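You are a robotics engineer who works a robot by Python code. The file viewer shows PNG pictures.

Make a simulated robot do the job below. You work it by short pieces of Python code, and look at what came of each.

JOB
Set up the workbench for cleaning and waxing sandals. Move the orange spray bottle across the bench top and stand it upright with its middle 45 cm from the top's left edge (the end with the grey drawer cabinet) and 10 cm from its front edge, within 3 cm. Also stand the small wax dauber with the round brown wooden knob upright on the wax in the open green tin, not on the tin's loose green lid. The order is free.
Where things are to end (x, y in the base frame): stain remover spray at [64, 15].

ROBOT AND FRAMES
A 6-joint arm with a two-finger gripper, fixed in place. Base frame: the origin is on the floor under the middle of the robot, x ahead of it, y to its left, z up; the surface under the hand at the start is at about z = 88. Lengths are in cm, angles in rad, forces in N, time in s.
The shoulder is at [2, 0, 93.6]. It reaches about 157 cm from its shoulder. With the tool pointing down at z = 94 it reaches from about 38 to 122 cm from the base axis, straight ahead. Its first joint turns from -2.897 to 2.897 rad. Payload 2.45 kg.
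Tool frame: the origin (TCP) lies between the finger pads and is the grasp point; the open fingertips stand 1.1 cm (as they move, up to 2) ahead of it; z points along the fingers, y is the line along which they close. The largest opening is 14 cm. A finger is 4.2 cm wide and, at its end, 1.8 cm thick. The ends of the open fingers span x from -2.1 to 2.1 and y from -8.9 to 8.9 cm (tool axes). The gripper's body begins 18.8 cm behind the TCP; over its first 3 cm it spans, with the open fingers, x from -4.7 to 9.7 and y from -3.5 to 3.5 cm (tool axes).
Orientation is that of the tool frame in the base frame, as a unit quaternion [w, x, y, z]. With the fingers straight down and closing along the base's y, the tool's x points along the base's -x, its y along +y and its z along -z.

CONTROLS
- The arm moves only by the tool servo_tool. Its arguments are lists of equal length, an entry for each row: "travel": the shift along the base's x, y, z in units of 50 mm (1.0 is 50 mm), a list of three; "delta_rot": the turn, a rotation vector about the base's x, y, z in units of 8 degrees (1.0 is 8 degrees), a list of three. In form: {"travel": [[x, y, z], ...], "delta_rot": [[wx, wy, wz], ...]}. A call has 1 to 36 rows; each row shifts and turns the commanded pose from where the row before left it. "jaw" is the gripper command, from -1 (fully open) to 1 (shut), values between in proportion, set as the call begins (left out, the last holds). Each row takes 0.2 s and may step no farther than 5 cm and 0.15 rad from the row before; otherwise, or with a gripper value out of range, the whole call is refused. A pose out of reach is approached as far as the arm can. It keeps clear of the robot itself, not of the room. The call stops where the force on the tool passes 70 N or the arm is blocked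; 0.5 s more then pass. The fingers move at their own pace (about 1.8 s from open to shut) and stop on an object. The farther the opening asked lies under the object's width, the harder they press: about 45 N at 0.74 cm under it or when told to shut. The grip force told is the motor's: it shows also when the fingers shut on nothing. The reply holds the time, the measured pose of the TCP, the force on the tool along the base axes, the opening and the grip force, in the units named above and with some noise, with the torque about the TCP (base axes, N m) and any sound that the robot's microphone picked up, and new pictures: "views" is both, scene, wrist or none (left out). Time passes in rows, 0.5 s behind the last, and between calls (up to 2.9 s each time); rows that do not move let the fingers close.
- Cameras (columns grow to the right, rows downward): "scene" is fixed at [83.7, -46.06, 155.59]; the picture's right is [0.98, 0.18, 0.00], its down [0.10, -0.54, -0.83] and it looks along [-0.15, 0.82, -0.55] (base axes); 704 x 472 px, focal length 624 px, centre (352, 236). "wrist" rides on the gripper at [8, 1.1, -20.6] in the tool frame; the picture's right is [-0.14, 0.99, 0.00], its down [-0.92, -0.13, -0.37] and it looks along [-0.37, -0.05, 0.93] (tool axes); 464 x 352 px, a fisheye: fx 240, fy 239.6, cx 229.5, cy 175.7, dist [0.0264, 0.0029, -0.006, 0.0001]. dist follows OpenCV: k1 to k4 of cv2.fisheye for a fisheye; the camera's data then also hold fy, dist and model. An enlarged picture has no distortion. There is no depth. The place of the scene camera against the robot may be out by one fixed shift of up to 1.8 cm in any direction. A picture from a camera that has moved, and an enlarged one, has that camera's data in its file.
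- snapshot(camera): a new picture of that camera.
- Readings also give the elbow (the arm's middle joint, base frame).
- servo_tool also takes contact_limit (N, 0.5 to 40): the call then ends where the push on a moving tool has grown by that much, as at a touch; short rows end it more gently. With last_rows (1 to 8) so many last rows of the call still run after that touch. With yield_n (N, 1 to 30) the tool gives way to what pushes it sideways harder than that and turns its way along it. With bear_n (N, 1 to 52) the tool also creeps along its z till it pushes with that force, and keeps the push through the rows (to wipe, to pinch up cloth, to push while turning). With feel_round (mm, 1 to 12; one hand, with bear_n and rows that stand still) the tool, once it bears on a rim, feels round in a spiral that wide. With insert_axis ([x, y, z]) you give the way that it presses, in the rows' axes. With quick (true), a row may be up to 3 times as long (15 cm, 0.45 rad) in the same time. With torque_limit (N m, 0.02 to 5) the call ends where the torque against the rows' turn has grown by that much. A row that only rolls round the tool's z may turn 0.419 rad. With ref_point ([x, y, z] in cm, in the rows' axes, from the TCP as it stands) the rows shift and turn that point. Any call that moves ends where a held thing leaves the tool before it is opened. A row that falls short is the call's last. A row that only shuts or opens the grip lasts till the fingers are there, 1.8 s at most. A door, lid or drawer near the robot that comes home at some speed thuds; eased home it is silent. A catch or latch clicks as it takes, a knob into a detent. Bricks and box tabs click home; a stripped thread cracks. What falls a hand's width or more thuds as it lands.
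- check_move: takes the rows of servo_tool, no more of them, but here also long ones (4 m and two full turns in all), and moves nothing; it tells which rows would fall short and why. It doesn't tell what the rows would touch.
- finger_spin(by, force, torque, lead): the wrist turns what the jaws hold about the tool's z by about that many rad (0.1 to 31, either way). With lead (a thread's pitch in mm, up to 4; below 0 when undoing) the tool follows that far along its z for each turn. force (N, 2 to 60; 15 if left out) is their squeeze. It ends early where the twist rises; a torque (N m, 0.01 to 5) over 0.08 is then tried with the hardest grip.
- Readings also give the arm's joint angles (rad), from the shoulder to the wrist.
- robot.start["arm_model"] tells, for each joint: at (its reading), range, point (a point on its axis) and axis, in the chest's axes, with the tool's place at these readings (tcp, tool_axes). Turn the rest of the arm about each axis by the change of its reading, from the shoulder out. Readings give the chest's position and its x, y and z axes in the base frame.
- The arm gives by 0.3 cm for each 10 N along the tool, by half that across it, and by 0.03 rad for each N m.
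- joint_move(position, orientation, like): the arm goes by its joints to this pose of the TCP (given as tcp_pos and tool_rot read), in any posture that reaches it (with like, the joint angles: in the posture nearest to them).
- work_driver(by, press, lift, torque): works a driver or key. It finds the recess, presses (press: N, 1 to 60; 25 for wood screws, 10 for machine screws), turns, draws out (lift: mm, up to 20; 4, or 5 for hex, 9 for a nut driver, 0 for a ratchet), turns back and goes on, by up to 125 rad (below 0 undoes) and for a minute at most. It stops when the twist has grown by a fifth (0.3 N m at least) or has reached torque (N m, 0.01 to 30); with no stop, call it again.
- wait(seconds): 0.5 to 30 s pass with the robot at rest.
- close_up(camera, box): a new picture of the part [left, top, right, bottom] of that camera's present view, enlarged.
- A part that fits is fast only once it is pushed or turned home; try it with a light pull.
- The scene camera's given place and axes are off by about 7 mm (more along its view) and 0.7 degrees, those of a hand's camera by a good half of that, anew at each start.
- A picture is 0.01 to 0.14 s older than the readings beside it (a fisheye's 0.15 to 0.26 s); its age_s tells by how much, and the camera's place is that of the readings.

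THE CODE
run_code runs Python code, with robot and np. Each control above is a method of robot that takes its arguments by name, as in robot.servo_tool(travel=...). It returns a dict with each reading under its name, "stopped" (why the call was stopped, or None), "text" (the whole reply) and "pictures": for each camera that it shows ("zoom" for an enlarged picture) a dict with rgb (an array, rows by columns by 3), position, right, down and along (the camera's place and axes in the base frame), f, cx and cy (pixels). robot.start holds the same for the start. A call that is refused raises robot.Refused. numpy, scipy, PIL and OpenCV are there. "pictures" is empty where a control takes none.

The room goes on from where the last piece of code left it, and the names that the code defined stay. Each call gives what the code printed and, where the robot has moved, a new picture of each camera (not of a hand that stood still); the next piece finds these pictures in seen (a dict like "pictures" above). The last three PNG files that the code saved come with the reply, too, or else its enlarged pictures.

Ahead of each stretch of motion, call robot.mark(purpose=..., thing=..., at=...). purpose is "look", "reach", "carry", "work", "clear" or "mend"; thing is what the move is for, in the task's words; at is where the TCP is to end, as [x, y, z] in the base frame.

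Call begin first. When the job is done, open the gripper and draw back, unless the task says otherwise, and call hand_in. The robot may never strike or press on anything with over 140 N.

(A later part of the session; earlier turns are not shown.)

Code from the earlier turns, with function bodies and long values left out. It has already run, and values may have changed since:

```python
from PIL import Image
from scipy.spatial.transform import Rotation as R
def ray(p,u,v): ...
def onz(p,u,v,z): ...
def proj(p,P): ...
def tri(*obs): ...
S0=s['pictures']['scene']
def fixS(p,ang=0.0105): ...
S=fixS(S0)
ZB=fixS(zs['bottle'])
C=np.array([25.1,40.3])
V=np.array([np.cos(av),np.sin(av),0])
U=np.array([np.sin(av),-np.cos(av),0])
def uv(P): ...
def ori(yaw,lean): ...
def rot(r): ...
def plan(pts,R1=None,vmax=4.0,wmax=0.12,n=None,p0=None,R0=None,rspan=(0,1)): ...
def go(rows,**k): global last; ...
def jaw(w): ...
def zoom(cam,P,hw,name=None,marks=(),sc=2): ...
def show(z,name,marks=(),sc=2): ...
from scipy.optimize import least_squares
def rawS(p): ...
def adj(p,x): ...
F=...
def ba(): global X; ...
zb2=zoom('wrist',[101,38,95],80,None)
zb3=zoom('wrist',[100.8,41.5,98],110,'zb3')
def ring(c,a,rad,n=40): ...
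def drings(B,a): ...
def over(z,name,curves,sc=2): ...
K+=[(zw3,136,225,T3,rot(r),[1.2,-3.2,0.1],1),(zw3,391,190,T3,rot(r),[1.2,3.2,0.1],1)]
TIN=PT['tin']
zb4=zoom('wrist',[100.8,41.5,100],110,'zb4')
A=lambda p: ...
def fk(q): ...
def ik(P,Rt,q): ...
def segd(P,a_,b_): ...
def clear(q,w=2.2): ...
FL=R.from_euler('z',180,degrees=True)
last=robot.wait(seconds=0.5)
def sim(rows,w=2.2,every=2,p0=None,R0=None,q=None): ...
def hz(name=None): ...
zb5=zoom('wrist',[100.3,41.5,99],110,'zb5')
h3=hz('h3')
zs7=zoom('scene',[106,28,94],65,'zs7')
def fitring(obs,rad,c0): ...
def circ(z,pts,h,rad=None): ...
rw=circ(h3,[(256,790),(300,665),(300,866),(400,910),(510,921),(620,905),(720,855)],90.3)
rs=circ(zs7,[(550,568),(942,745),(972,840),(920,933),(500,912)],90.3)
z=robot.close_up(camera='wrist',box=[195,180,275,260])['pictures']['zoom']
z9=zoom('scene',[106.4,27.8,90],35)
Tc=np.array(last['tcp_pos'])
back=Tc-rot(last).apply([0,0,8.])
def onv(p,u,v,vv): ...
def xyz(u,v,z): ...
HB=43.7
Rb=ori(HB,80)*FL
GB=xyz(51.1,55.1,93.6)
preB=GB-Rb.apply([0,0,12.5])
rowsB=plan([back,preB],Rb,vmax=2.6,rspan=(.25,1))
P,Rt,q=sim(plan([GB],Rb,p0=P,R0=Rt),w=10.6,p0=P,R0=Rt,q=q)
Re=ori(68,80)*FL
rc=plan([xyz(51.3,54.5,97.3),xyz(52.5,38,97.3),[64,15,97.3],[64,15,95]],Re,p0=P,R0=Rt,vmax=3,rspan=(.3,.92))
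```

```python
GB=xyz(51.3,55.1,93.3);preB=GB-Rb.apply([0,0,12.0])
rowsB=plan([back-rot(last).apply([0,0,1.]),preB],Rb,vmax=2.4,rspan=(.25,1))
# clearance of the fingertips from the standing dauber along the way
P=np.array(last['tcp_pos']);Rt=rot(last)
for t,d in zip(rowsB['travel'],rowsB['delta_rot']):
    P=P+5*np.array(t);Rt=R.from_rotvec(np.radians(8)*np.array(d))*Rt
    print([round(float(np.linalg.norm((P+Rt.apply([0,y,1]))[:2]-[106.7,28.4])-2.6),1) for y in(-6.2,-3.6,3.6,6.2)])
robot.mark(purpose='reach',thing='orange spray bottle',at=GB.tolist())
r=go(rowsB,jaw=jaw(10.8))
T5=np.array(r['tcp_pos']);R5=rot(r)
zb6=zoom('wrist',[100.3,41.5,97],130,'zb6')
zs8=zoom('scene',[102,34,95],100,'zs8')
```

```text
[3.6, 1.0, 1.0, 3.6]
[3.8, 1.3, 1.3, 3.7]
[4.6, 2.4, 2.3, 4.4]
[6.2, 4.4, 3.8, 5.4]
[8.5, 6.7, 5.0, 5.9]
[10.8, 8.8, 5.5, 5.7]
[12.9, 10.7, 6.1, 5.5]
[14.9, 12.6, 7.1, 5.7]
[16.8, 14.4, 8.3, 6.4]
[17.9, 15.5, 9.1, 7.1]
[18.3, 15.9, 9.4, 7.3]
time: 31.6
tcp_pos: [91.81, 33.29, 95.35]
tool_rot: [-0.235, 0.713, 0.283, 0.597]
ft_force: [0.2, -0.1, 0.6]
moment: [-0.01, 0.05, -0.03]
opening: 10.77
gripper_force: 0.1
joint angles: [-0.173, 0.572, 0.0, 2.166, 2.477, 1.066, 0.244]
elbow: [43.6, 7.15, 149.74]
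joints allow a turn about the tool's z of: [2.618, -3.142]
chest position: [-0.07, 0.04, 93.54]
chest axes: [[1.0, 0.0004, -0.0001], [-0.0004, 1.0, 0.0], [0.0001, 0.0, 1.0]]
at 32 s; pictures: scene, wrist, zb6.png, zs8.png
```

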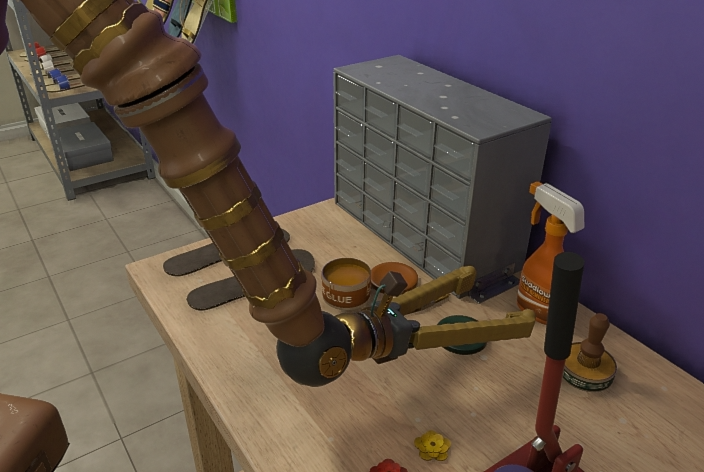

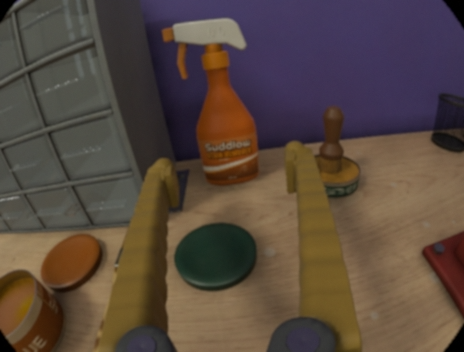

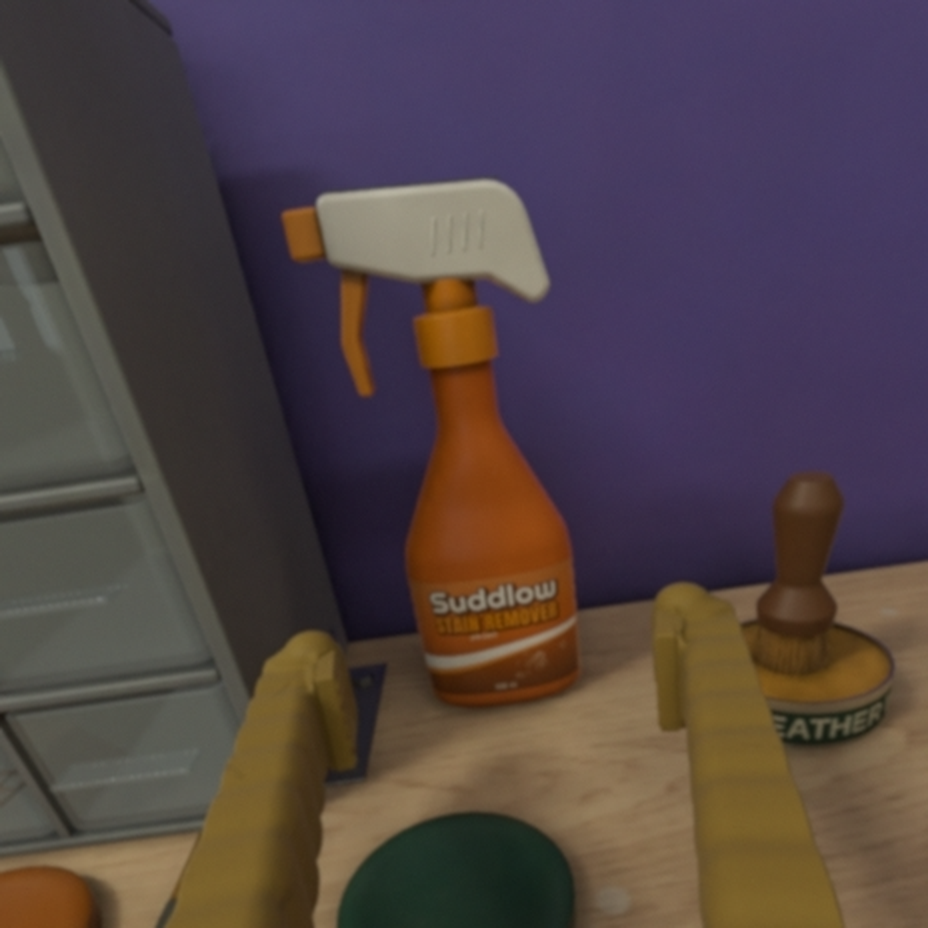

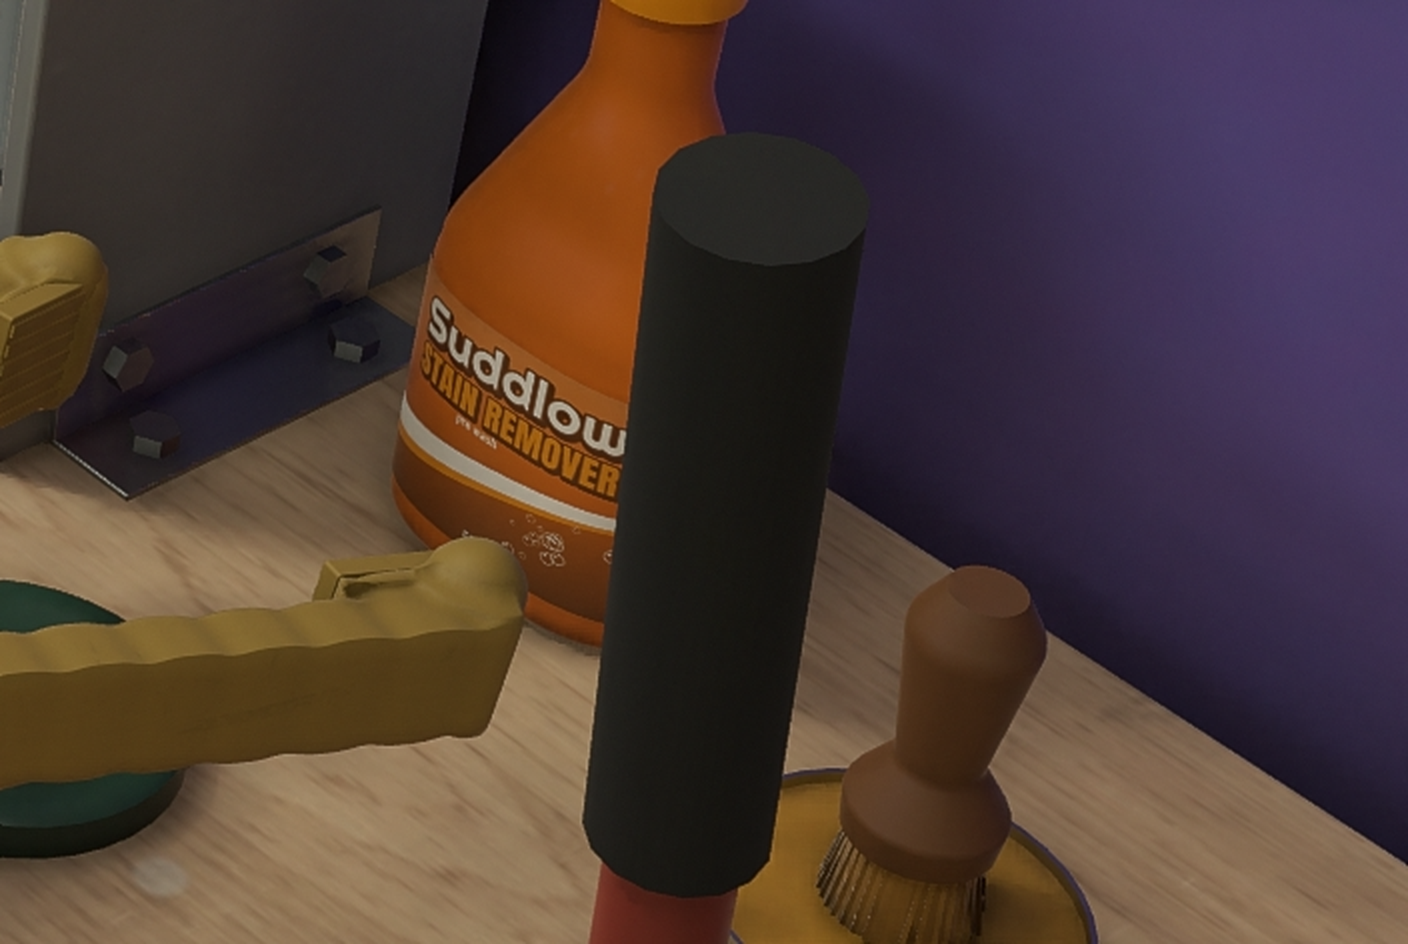

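```python
F['r1t']=[(ZB,328,106,1.5),(zb4,332.5,350,3),(zb3,223.5,311,3),(zb5,214.5,95.5,2),(zb6,218,109,1.5)]
F['r4t']=[(ZB,353,120,1.5),(zb4,270,373.5,3),(zb3,198,318.5,3),(zb5,247,91.5,2),(zb6,242,106,1.5)]
F['trig']=[(ZB,272,153,2),(zb4,314,207.5,3),(zb3,244,235,3),(zb5,200,193,2),(zb6,183.5,196,2)]
F['colbot']=[(ZB,329,172,2),(zb4,228,267,3),(zb3,197,258,3),(zb5,259,172.5,2),(zb6,229.5,178.5,2)]
F['sp7']+=[(zb6,306.5,450.5,1.5)];F['sp6']+=[(zb6,445,305.5,1.5)]
F['dtop2']=[(zs8,494,295.5,2),(zb6,406,239,1.5),(h3,215,86,4)]
K+=[(zb6,156,329,T5,R5,[1.2,-6.3,-.4],1),(zb6,341,305.5,T5,R5,[1.2,6.3,-.4],1),(zs8,239,293,T5,R5,[1.2,6.3,-.4],1),(zs8,30,139,T5,R5,[1.2,-6.3,-.4],1),
    (zs7,463,254,np.array([106.08,28.08,95.3]),ori(32,82)*FL,[1.2,2.0,.15],1)]
PT=ba()
for n in('colbot','trig','r1t','r4t'): print(n,uv(PT[n]))
vb=uv(PT['colbot'])[1]
for pt in [(408,575),(574,560),(425,655),(579,640),(406,545),(570,535)]: print(pt,onv(zb6,*pt,vb))
for pt in [(445,701),(505,704),(565,691)]: print(uv(onz(A(zb6),pt[0]/2,pt[1]/2,X[12]+.1)))
print('tcp',uv(T5),'tips',onv(zb6,312,658,uv(T5)[1]+.8),onv(zb6,682,611,uv(T5)[1]+.8))
```

```text
cost 37.85534455994189 S [ 0.58 -0.44  0.34] [ 0.73 -0.21 -0.71] W [-0.07  0.15 -0.75] [ 0.18  0.03 -0.31] table,zb [88.18  0.12  0.99]
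dtop [76.64 11.94 96.79]
dbase [76.72 12.09 88.18]
flower [84.94  9.51 89.14]
sp1 [71.66  8.31 88.2 ]
sp3 [90.09 16.34 88.17]
sp4 [90.34 21.33 88.18]
sp5 [110.32  19.3   88.17]
sp6 [117.39  26.78  88.17]
tin [106.31  27.83  90.44]
corner [25.44 40.02 88.17]
olid [74.94 45.29 88.95]
cabt [ 59.13  69.06 118.24]
cabb [ 70.16  81.2  118.08]
cabr [ 86.84  39.61 118.7 ]
sp7 [91.15 28.15 88.17]
lfl [106.29  30.75  91.89]
lb [108.89  31.33  92.06]
r1t [ 99.39  40.48 109.24]
r4t [100.67  39.18 109.21]
trig [ 97.3   44.07 103.57]
colbot [100.3   41.19 104.28]
dtop2 [106.51  28.21  98.7 ]
colbot [ 51.31  54.98 104.28]
trig [ 47.16  54.8  103.57]
r1t [ 51.2   53.83 109.24]
r4t [ 53.02  53.86 109.21]
(408, 575) [47.11 54.98 95.03]
(574, 560) [55.48 54.98 94.65]
(425, 655) [47.1  54.98 90.37]
(579, 640) [55.44 54.98 90.07]
(406, 545) [47.32 54.98 96.59]
(570, 535) [55.38 54.98 95.97]
[47.89 53.42 88.28]
[51.1  52.41 88.28]
[54.3  52.93 88.28]
tcp [51.16 43.39 95.35] tips [44.94 44.19 96.66] [57.96 44.19 96.62]
at 32 s; pictures: none, as the robot has not moved
```

```python
GB=xyz(51.15,55.3,93.5)
robot.mark(purpose='reach',thing='orange spray bottle',at=GB.tolist())
r=go(plan([GB],Rb,vmax=1.8))
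hb0=robot.close_up(camera='wrist',box=[130,70,330,270])['pictures']['zoom']
if r['stopped'] is None:
    r=go(dict(travel=[[0,0,0]]*2,delta_rot=[[0,0,0]]*2),jaw=jaw(7.8))
hb1=robot.close_up(camera='wrist',box=[130,70,330,270])['pictures']['zoom']
Image.fromarray(np.hstack([hb0['rgb'],hb1['rgb']])).resize((1392,696),Image.LANCZOS).save('cmp.png')
zs9=zoom('scene',[100,40,96],90,'zs9')
```

```text
time: 33.7
tcp_pos: [100.35, 41.49, 93.66]
tool_rot: [-0.243, 0.711, 0.286, 0.595]
ft_force: [-0.3, -1.2, -0.6]
moment: [-0.04, -0.01, 0.0]
opening: 10.77
gripper_force: 0.1
joint angles: [-0.251, 0.677, 0.0, 1.965, 2.512, 0.974, 0.297]
elbow: [48.05, 11.83, 145.12]
joints allow a turn about the tool's z of: [2.618, -3.316]
chest position: [-0.07, 0.04, 93.54]
chest axes: [[1.0, 0.0004, -0.0001], [-0.0004, 1.0, -0.0001], [0.0001, 0.0001, 1.0]]
time: 34.9
tcp_pos: [100.37, 41.48, 93.67]
tool_rot: [-0.243, 0.711, 0.285, 0.595]
ft_force: [1.2, -0.9, -0.1]
mean force: [-0.07, -0.35, -0.04]
moment: [-0.05, -0.05, -0.01]
opening: 8.13
gripper_force: 13.9
joint angles: [-0.251, 0.677, 0.0, 1.965, 2.512, 0.972, 0.297]
elbow: [48.05, 11.83, 145.12]
joints allow a turn about the tool's z of: [2.618, -3.316]
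chest position: [-0.07, 0.04, 93.54]
chest axes: [[1.0, 0.0004, -0.0001], [-0.0004, 1.0, -0.0001], [0.0001, 0.0001, 1.0]]
at 35 s; pictures: scene, wrist, cmp.png, zs9.png
```

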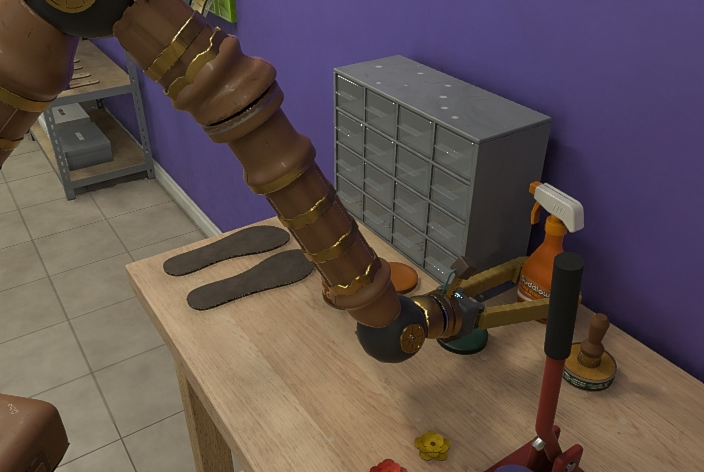

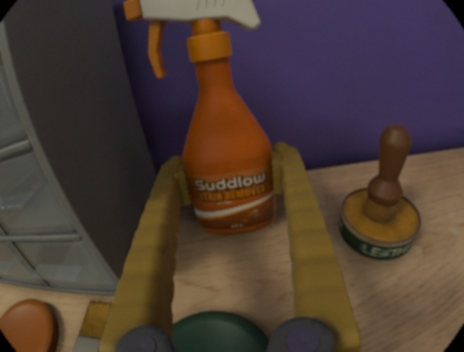

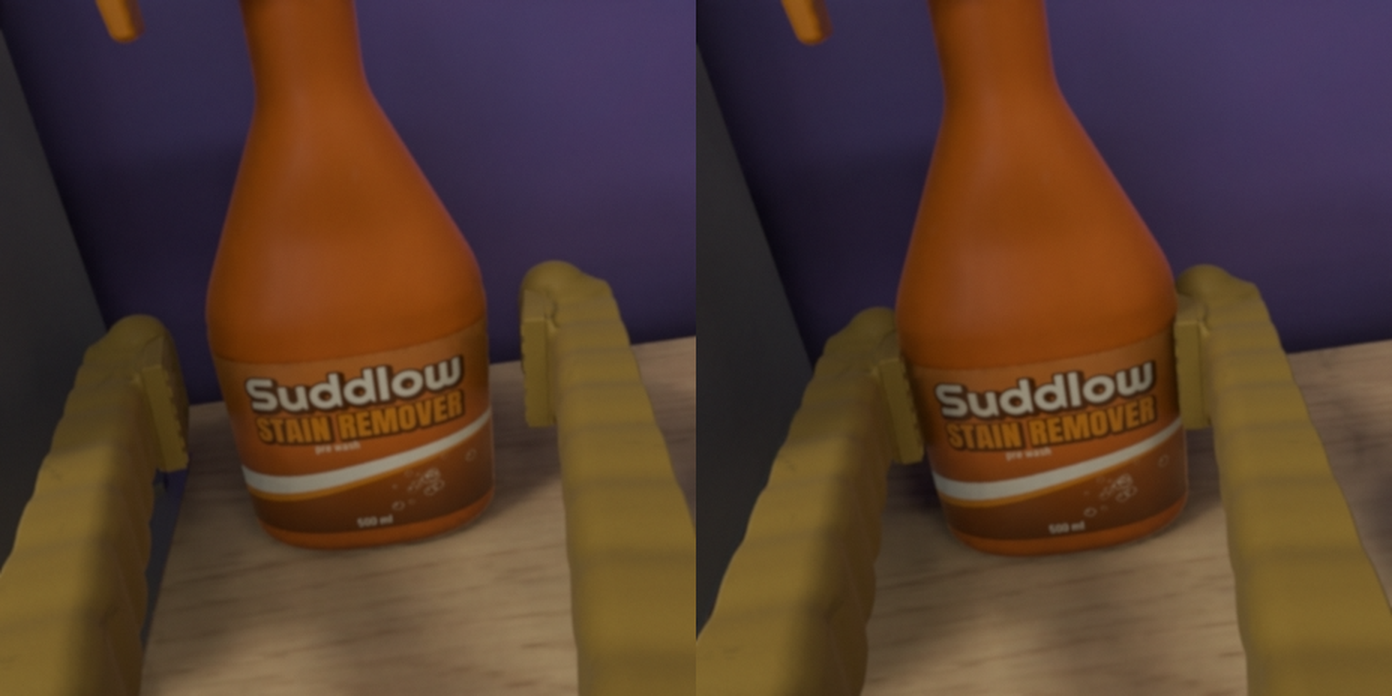

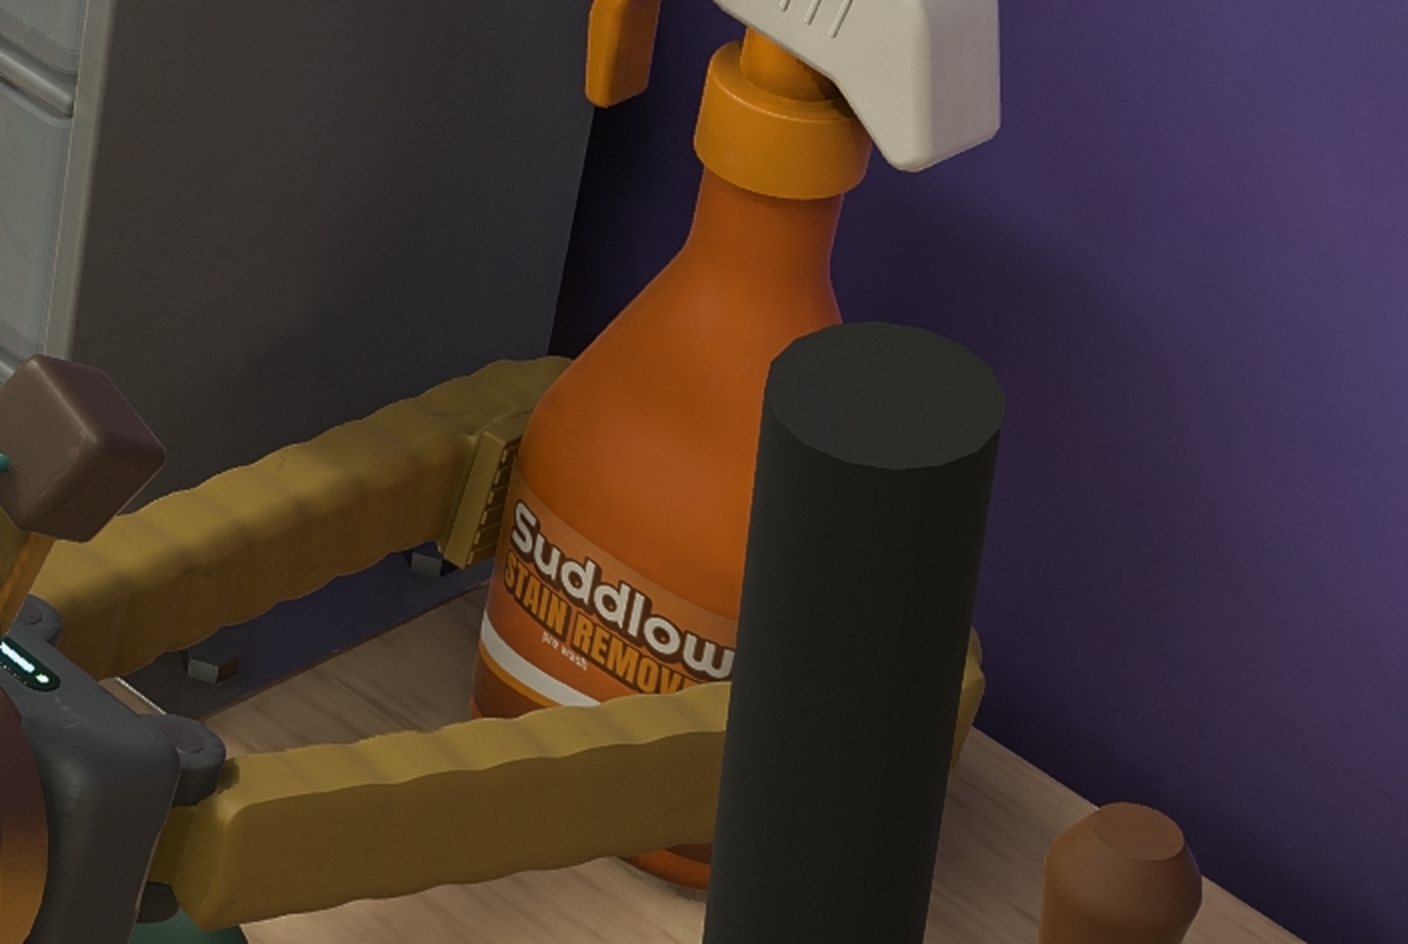

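```python
Tgb=np.array(last['tcp_pos']);offB=Rb.inv().apply(np.r_[PT['colbot'][:2],Tgb[2]]-Tgb)
EB=np.array([63.9,14.9,Tgb[2]])-Re.apply(offB);print(offB,EB)
robot.mark(purpose='carry',thing='orange spray bottle',at=EB.tolist())
rows=plan([Tgb+[0,0,2.2],Tgb+[0,0,3.2]-1.0*V],Rb,vmax=.9)
r=go(rows)
hb2=robot.close_up(camera='wrist',box=[130,70,330,270])['pictures']['zoom']
Image.fromarray(np.hstack([hb1['rgb'],hb2['rgb']])).resize((1392,696),Image.LANCZOS).save('cmp.png')
```

```text
[-0.04  0.16 -0.25] [63.85 15.2  93.67]
time: 36.4
tcp_pos: [99.66, 40.62, 96.78]
tool_rot: [-0.243, 0.711, 0.285, 0.595]
ft_force: [-0.3, 0.5, -4.8]
moment: [0.0, 0.02, 0.02]
opening: 8.13
gripper_force: 13.3
joint angles: [-0.246, 0.632, 0.0, 1.976, 2.492, 0.946, 0.325]
elbow: [45.67, 10.93, 147.36]
joints allow a turn about the tool's z of: [2.618, -3.316]
chest position: [-0.07, 0.04, 93.54]
chest axes: [[1.0, 0.0004, -0.0002], [-0.0004, 1.0, -0.0001], [0.0002, 0.0001, 1.0]]
at 36 s; pictures: scene, wrist, cmp.png
```

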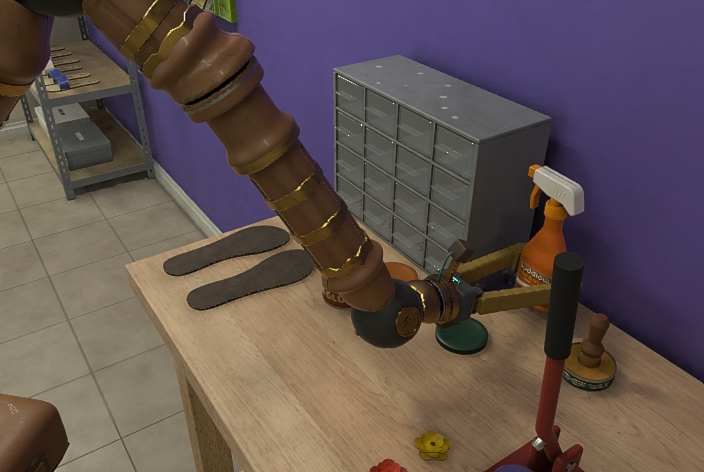

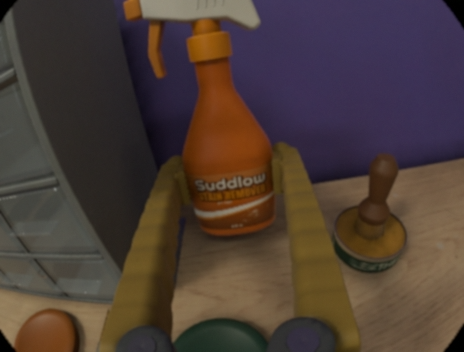

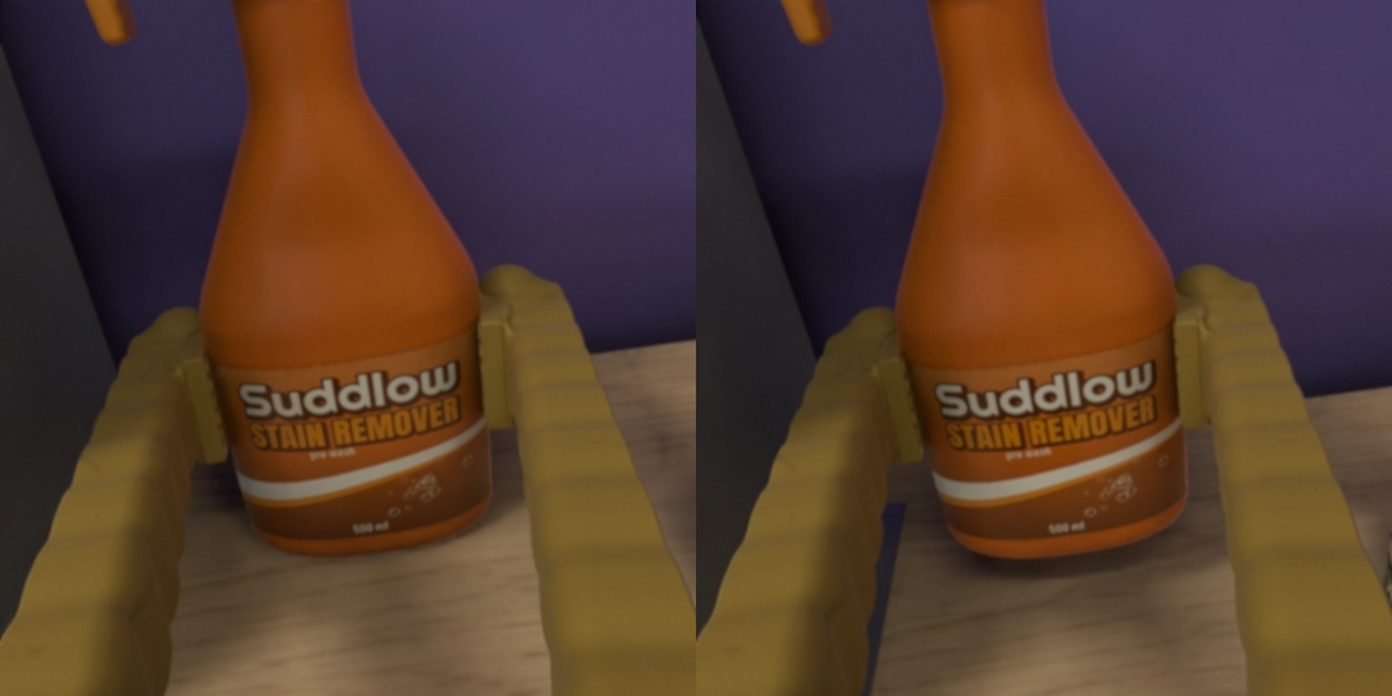

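```python
rc=plan([xyz(52.3,38,97.2),[EB[0],EB[1],96.8],[EB[0],EB[1],94.7]],Re,vmax=2.3,rspan=(.3,.92))
c=robot.check_move(**rc)['text'];print(len(rc['travel']),c)
if c.startswith('every row'):
    r=go(rc)
    hb3=robot.close_up(camera='wrist',box=[130,70,330,270])['pictures']['zoom']
    Image.fromarray(np.hstack([hb2['rgb'],hb3['rgb']])).resize((1392,696),Image.LANCZOS).save('cmp.png')
```

```text
27 every row is in reach
time: 42.0
tcp_pos: [63.98, 15.24, 94.79]
tool_rot: [-0.355, 0.634, 0.429, 0.536]
ft_force: [-0.1, -0.3, -5.2]
moment: [-0.03, -0.02, -0.02]
opening: 8.13
gripper_force: 13.1
joint angles: [0.269, 0.48, 0.0, 2.47, 1.658, 1.375, 0.183]
elbow: [37.09, -9.77, 153.52]
joints allow a turn about the tool's z of: [2.793, -3.142]
chest position: [-0.07, 0.03, 93.54]
chest axes: [[1.0, 0.0004, -0.0001], [-0.0004, 1.0, 0.0], [0.0001, 0.0, 1.0]]
at 42 s; pictures: scene, wrist, cmp.png
```

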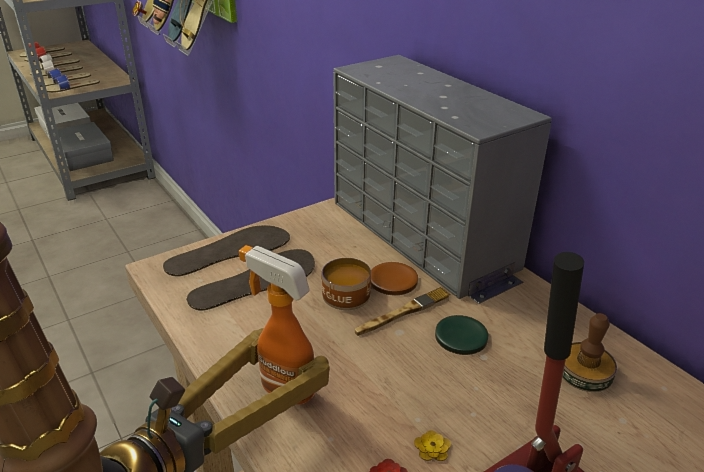

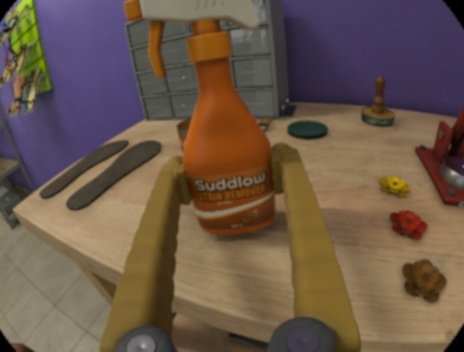

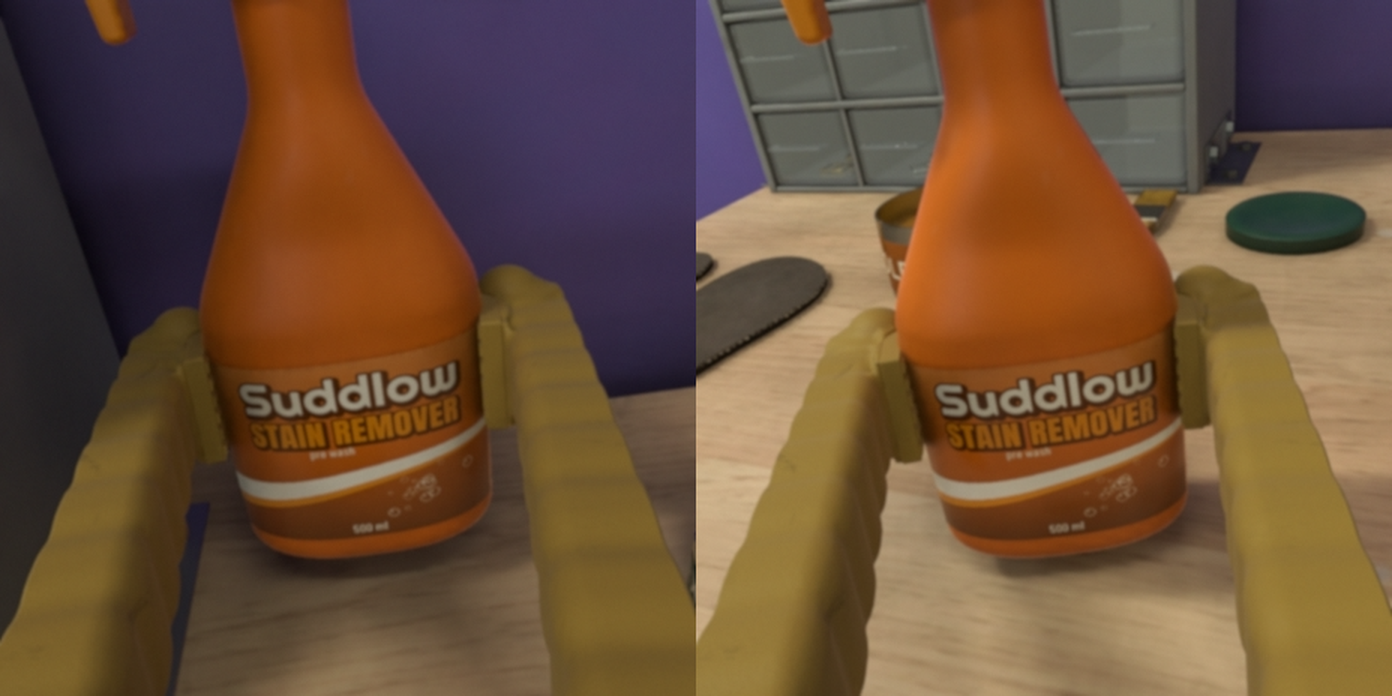

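```python
tr=[[-.02,-.01,-.08],[0,0,-.07]]+[[0,0,-.03]]*6
r=go(dict(travel=tr,delta_rot=[[0,0,0]]*len(tr)),contact_limit=4.5)
Te=np.array(r['tcp_pos']);out=Te-rot(r).apply([0,0,13.])+[0,0,5]
ro=plan([Te-rot(r).apply([0,0,8.]),out],None,vmax=2.5);sim(ro,w=12);print(robot.check_move(**ro)['text'])
zs10=zoom('scene',[64,15,96],110,'zs10')
```

```text
time: 43.9
tcp_pos: [63.73, 15.21, 93.59]
tool_rot: [-0.355, 0.635, 0.429, 0.535]
ft_force: [0.4, 0.2, -4.4]
moment: [-0.01, 0.02, -0.01]
opening: 8.13
gripper_force: 13.3
joint angles: [0.272, 0.499, 0.0, 2.477, 1.66, 1.377, 0.159]
elbow: [38.3, -10.13, 152.76]
joints allow a turn about the tool's z of: [2.793, -3.142]
chest position: [-0.07, 0.03, 93.54]
chest axes: [[1.0, 0.0004, -0.0001], [-0.0004, 1.0, 0.0], [0.0001, 0.0, 1.0]]
stopped in row 7: the force on the tool changed by as much as was asked; the commanded pose now lies on the row's line, as far along as the tool got
0 [63.54 14.75 93.68] [0.28 0.5  0.   2.47 1.65 1.38 0.16] {'lever': 24.9, 'cab': 29.7, 'wall': 46.4, 'table': 3.7, 'bottle': 34.6} 0.0
2 [62.13 11.33 94.38] [0.35 0.49 0.   2.48 1.57 1.39 0.17] {'lever': 25.4, 'cab': 33.3, 'wall': 49.7, 'table': 4.4, 'bottle': 38.0} 0.0
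4 [60.55  7.49 96.1 ] [0.43 0.45 0.   2.47 1.49 1.41 0.21] {'lever': 26.4, 'cab': 37.4, 'wall': 53.5, 'table': 6.2, 'bottle': 41.9} 0.0
6 [59.35  4.57 99.32] [0.5  0.4  0.   2.46 1.42 1.43 0.28] {'lever': 27.4, 'cab': 40.6, 'wall': 56.4, 'table': 9.4, 'bottle': 44.9} 0.0
8 [ 58.85   3.38 100.87] [0.52 0.37 0.   2.45 1.39 1.44 0.31] {'lever': 27.8, 'cab': 41.9, 'wall': 57.6, 'table': 10.9, 'bottle': 46.2} 0.0
every row is in reach
at 44 s; pictures: scene, wrist, zs10.png
```

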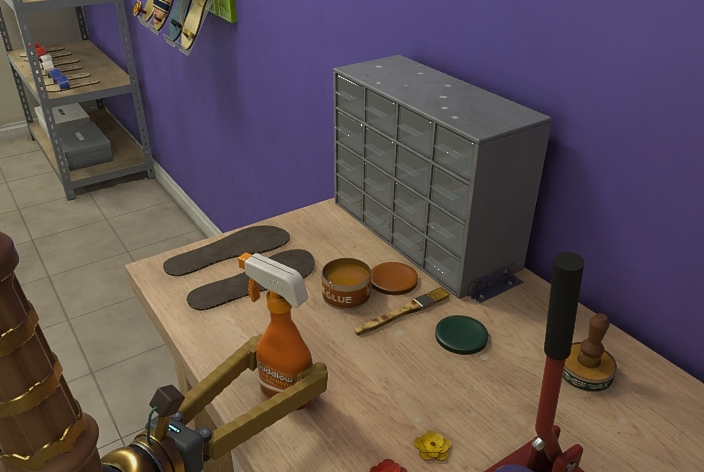

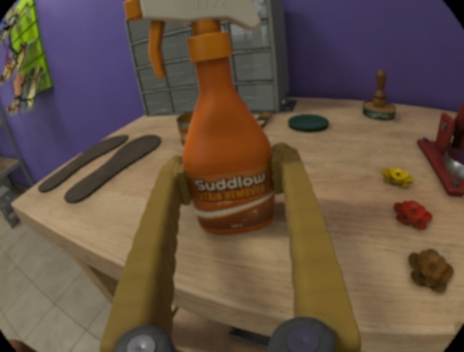

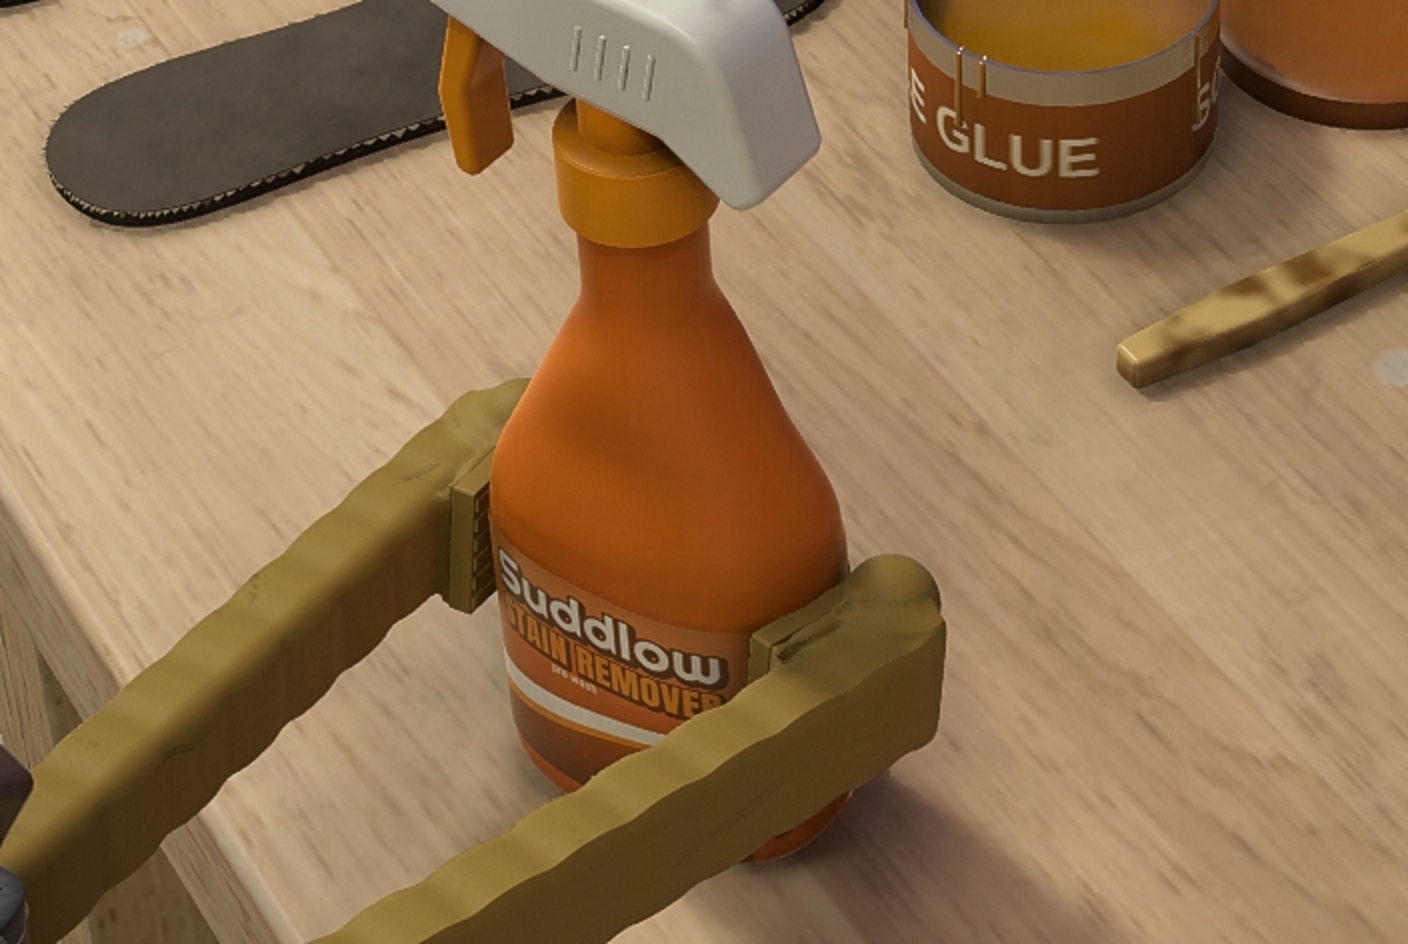

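```python
out=Te-rot(last).apply([0,0,16.])+[0,0,5]
robot.mark(purpose='clear',thing='orange spray bottle',at=out.tolist())
r=go(dict(travel=[[0,0,-.015],[0,0,0],[0,0,0],[0,0,0]],delta_rot=[[0,0,0]]*4),jaw=-1)
if r['opening']>10:
    ro=plan([Te-rot(r).apply([0,0,9.]),out],None,vmax=2.5)
    c=robot.check_move(**ro)['text'];print(c)
    if c.startswith('every row'): r=go(ro)
zf=zoom('scene',[64,15,99],150,'zf');zfd=zoom('scene',[106.4,28,93],70,'zfd');zfw=zoom('wrist',[64,15,98],110,'zfw')
```

```text
time: 45.8
tcp_pos: [63.82, 15.17, 93.55]
tool_rot: [-0.356, 0.634, 0.428, 0.537]
ft_force: [-0.2, -0.5, 0.4]
mean force: [0.06, 0.07, -0.03]
moment: [0.01, -0.01, -0.01]
opening: 14.0
gripper_force: 0.0
joint angles: [0.274, 0.504, 0.0, 2.475, 1.662, 1.382, 0.154]
elbow: [38.64, -10.27, 152.77]
joints allow a turn about the tool's z of: [2.793, -3.142]
chest position: [-0.07, 0.03, 93.54]
chest axes: [[1.0, 0.0004, -0.0001], [-0.0004, 1.0, 0.0], [0.0001, 0.0, 1.0]]
every row is in reach
time: 48.2
tcp_pos: [57.71, 0.73, 101.3]
tool_rot: [-0.355, 0.635, 0.43, 0.534]
ft_force: [-0.6, 0.2, 0.2]
moment: [0.0, 0.01, -0.03]
opening: 14.0
gripper_force: 0.1
joint angles: [0.576, 0.365, 0.0, 2.442, 1.337, 1.464, 0.323]
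elbow: [26.6, -15.88, 157.21]
joints allow a turn about the tool's z of: [2.618, -3.316]
chest position: [-0.07, 0.03, 93.54]
chest axes: [[1.0, 0.0004, -0.0001], [-0.0004, 1.0, 0.0], [0.0001, 0.0, 1.0]]
at 48 s; pictures: scene, wrist, zf.png, zfd.png, zfw.png
```

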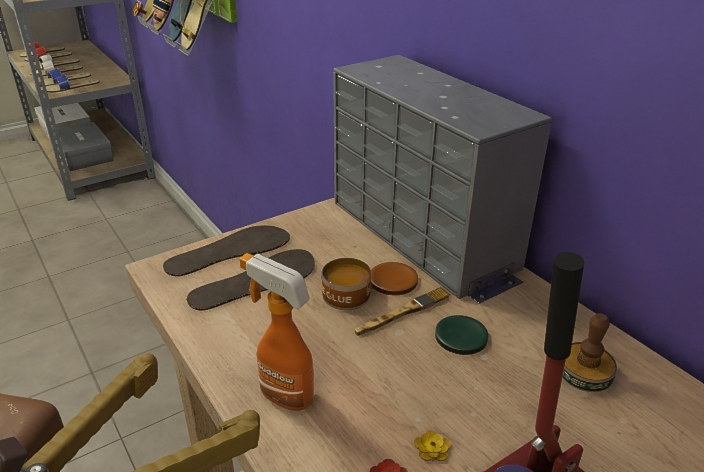

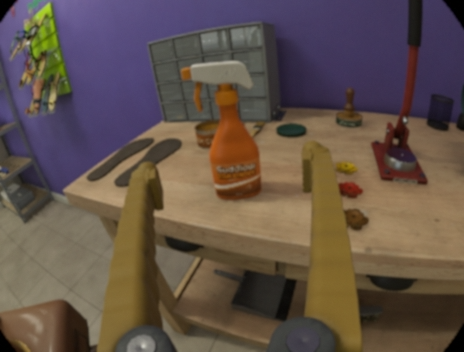

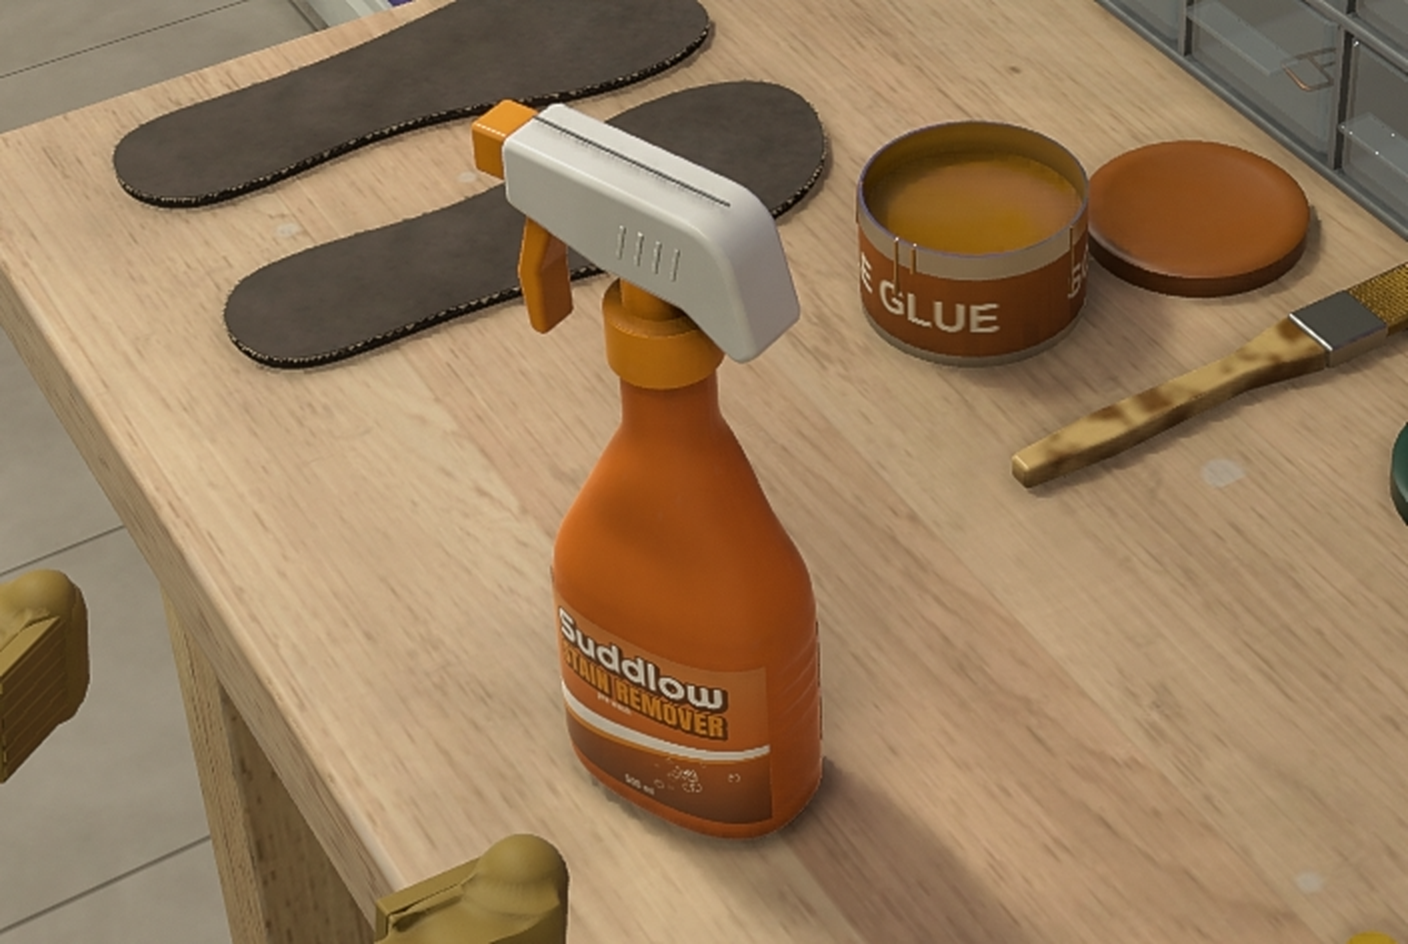

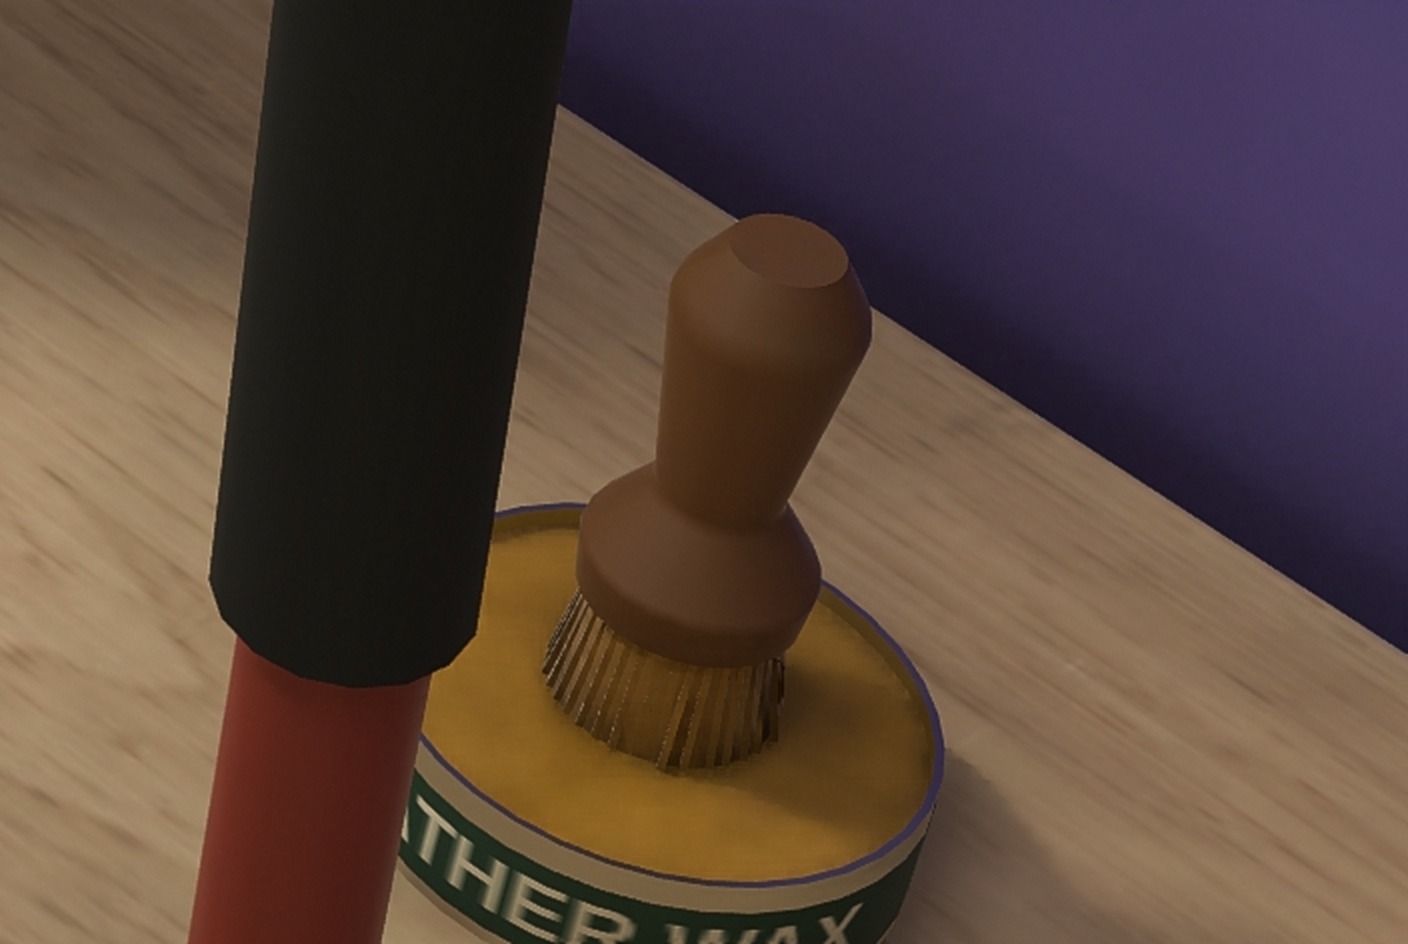

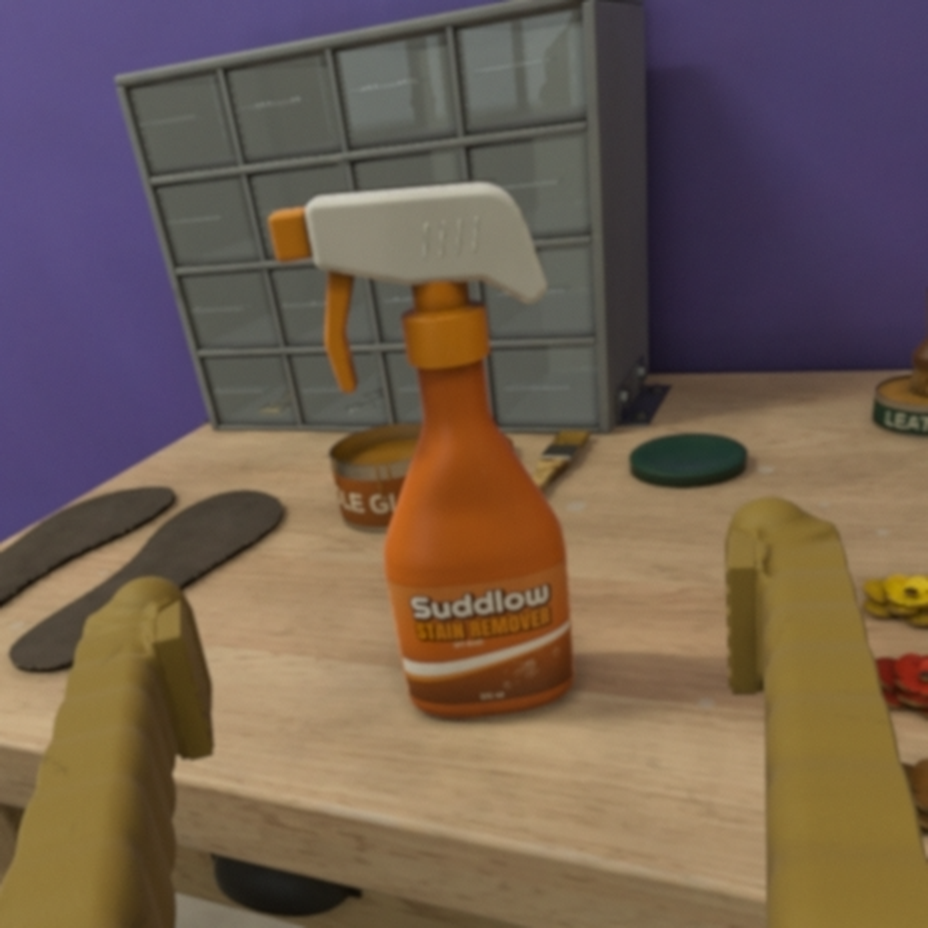

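```python
zt=X[12];Bn=onz(A(zf),665/2,350/2,PT['colbot'][2]);print('collar',Bn,onz(A(zfw),449/2,352/2,PT['colbot'][2]),'base',onz(A(zf),697/2,765/2,zt))
c0=onz(A(S),125.5,265,zt);pl=onz(A(S),335,198,zt);pf=onz(A(zf),408/2,885/2,zt)
def dl(P,a_,b_): d=(b_-a_)[:2];d/=np.linalg.norm(d);e=(P-a_)[:2];return abs(e[0]*d[1]-e[1]*d[0])
print('from left',dl(Bn,c0,pl),'from front',dl(Bn,c0,pf))
now=robot.snapshot(camera='scene')['pictures']['scene']['rgb']
Image.fromarray(np.clip(np.abs(now.astype(int)-S0['rgb'])*3,0,255).astype('uint8')).save('diff.png')
```

```text
collar [ 63.64  14.91 104.28] [ 64.09  15.06 104.28] base [63.81 14.76 88.18]
from left 44.526154507381555 from front 9.263438316527626
at 48 s; pictures: diff.png
```

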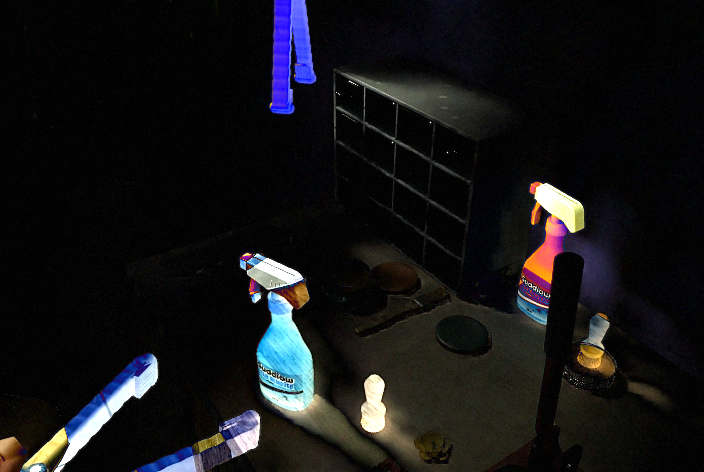

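Request:
hand_in()

```text
Handed in.
```

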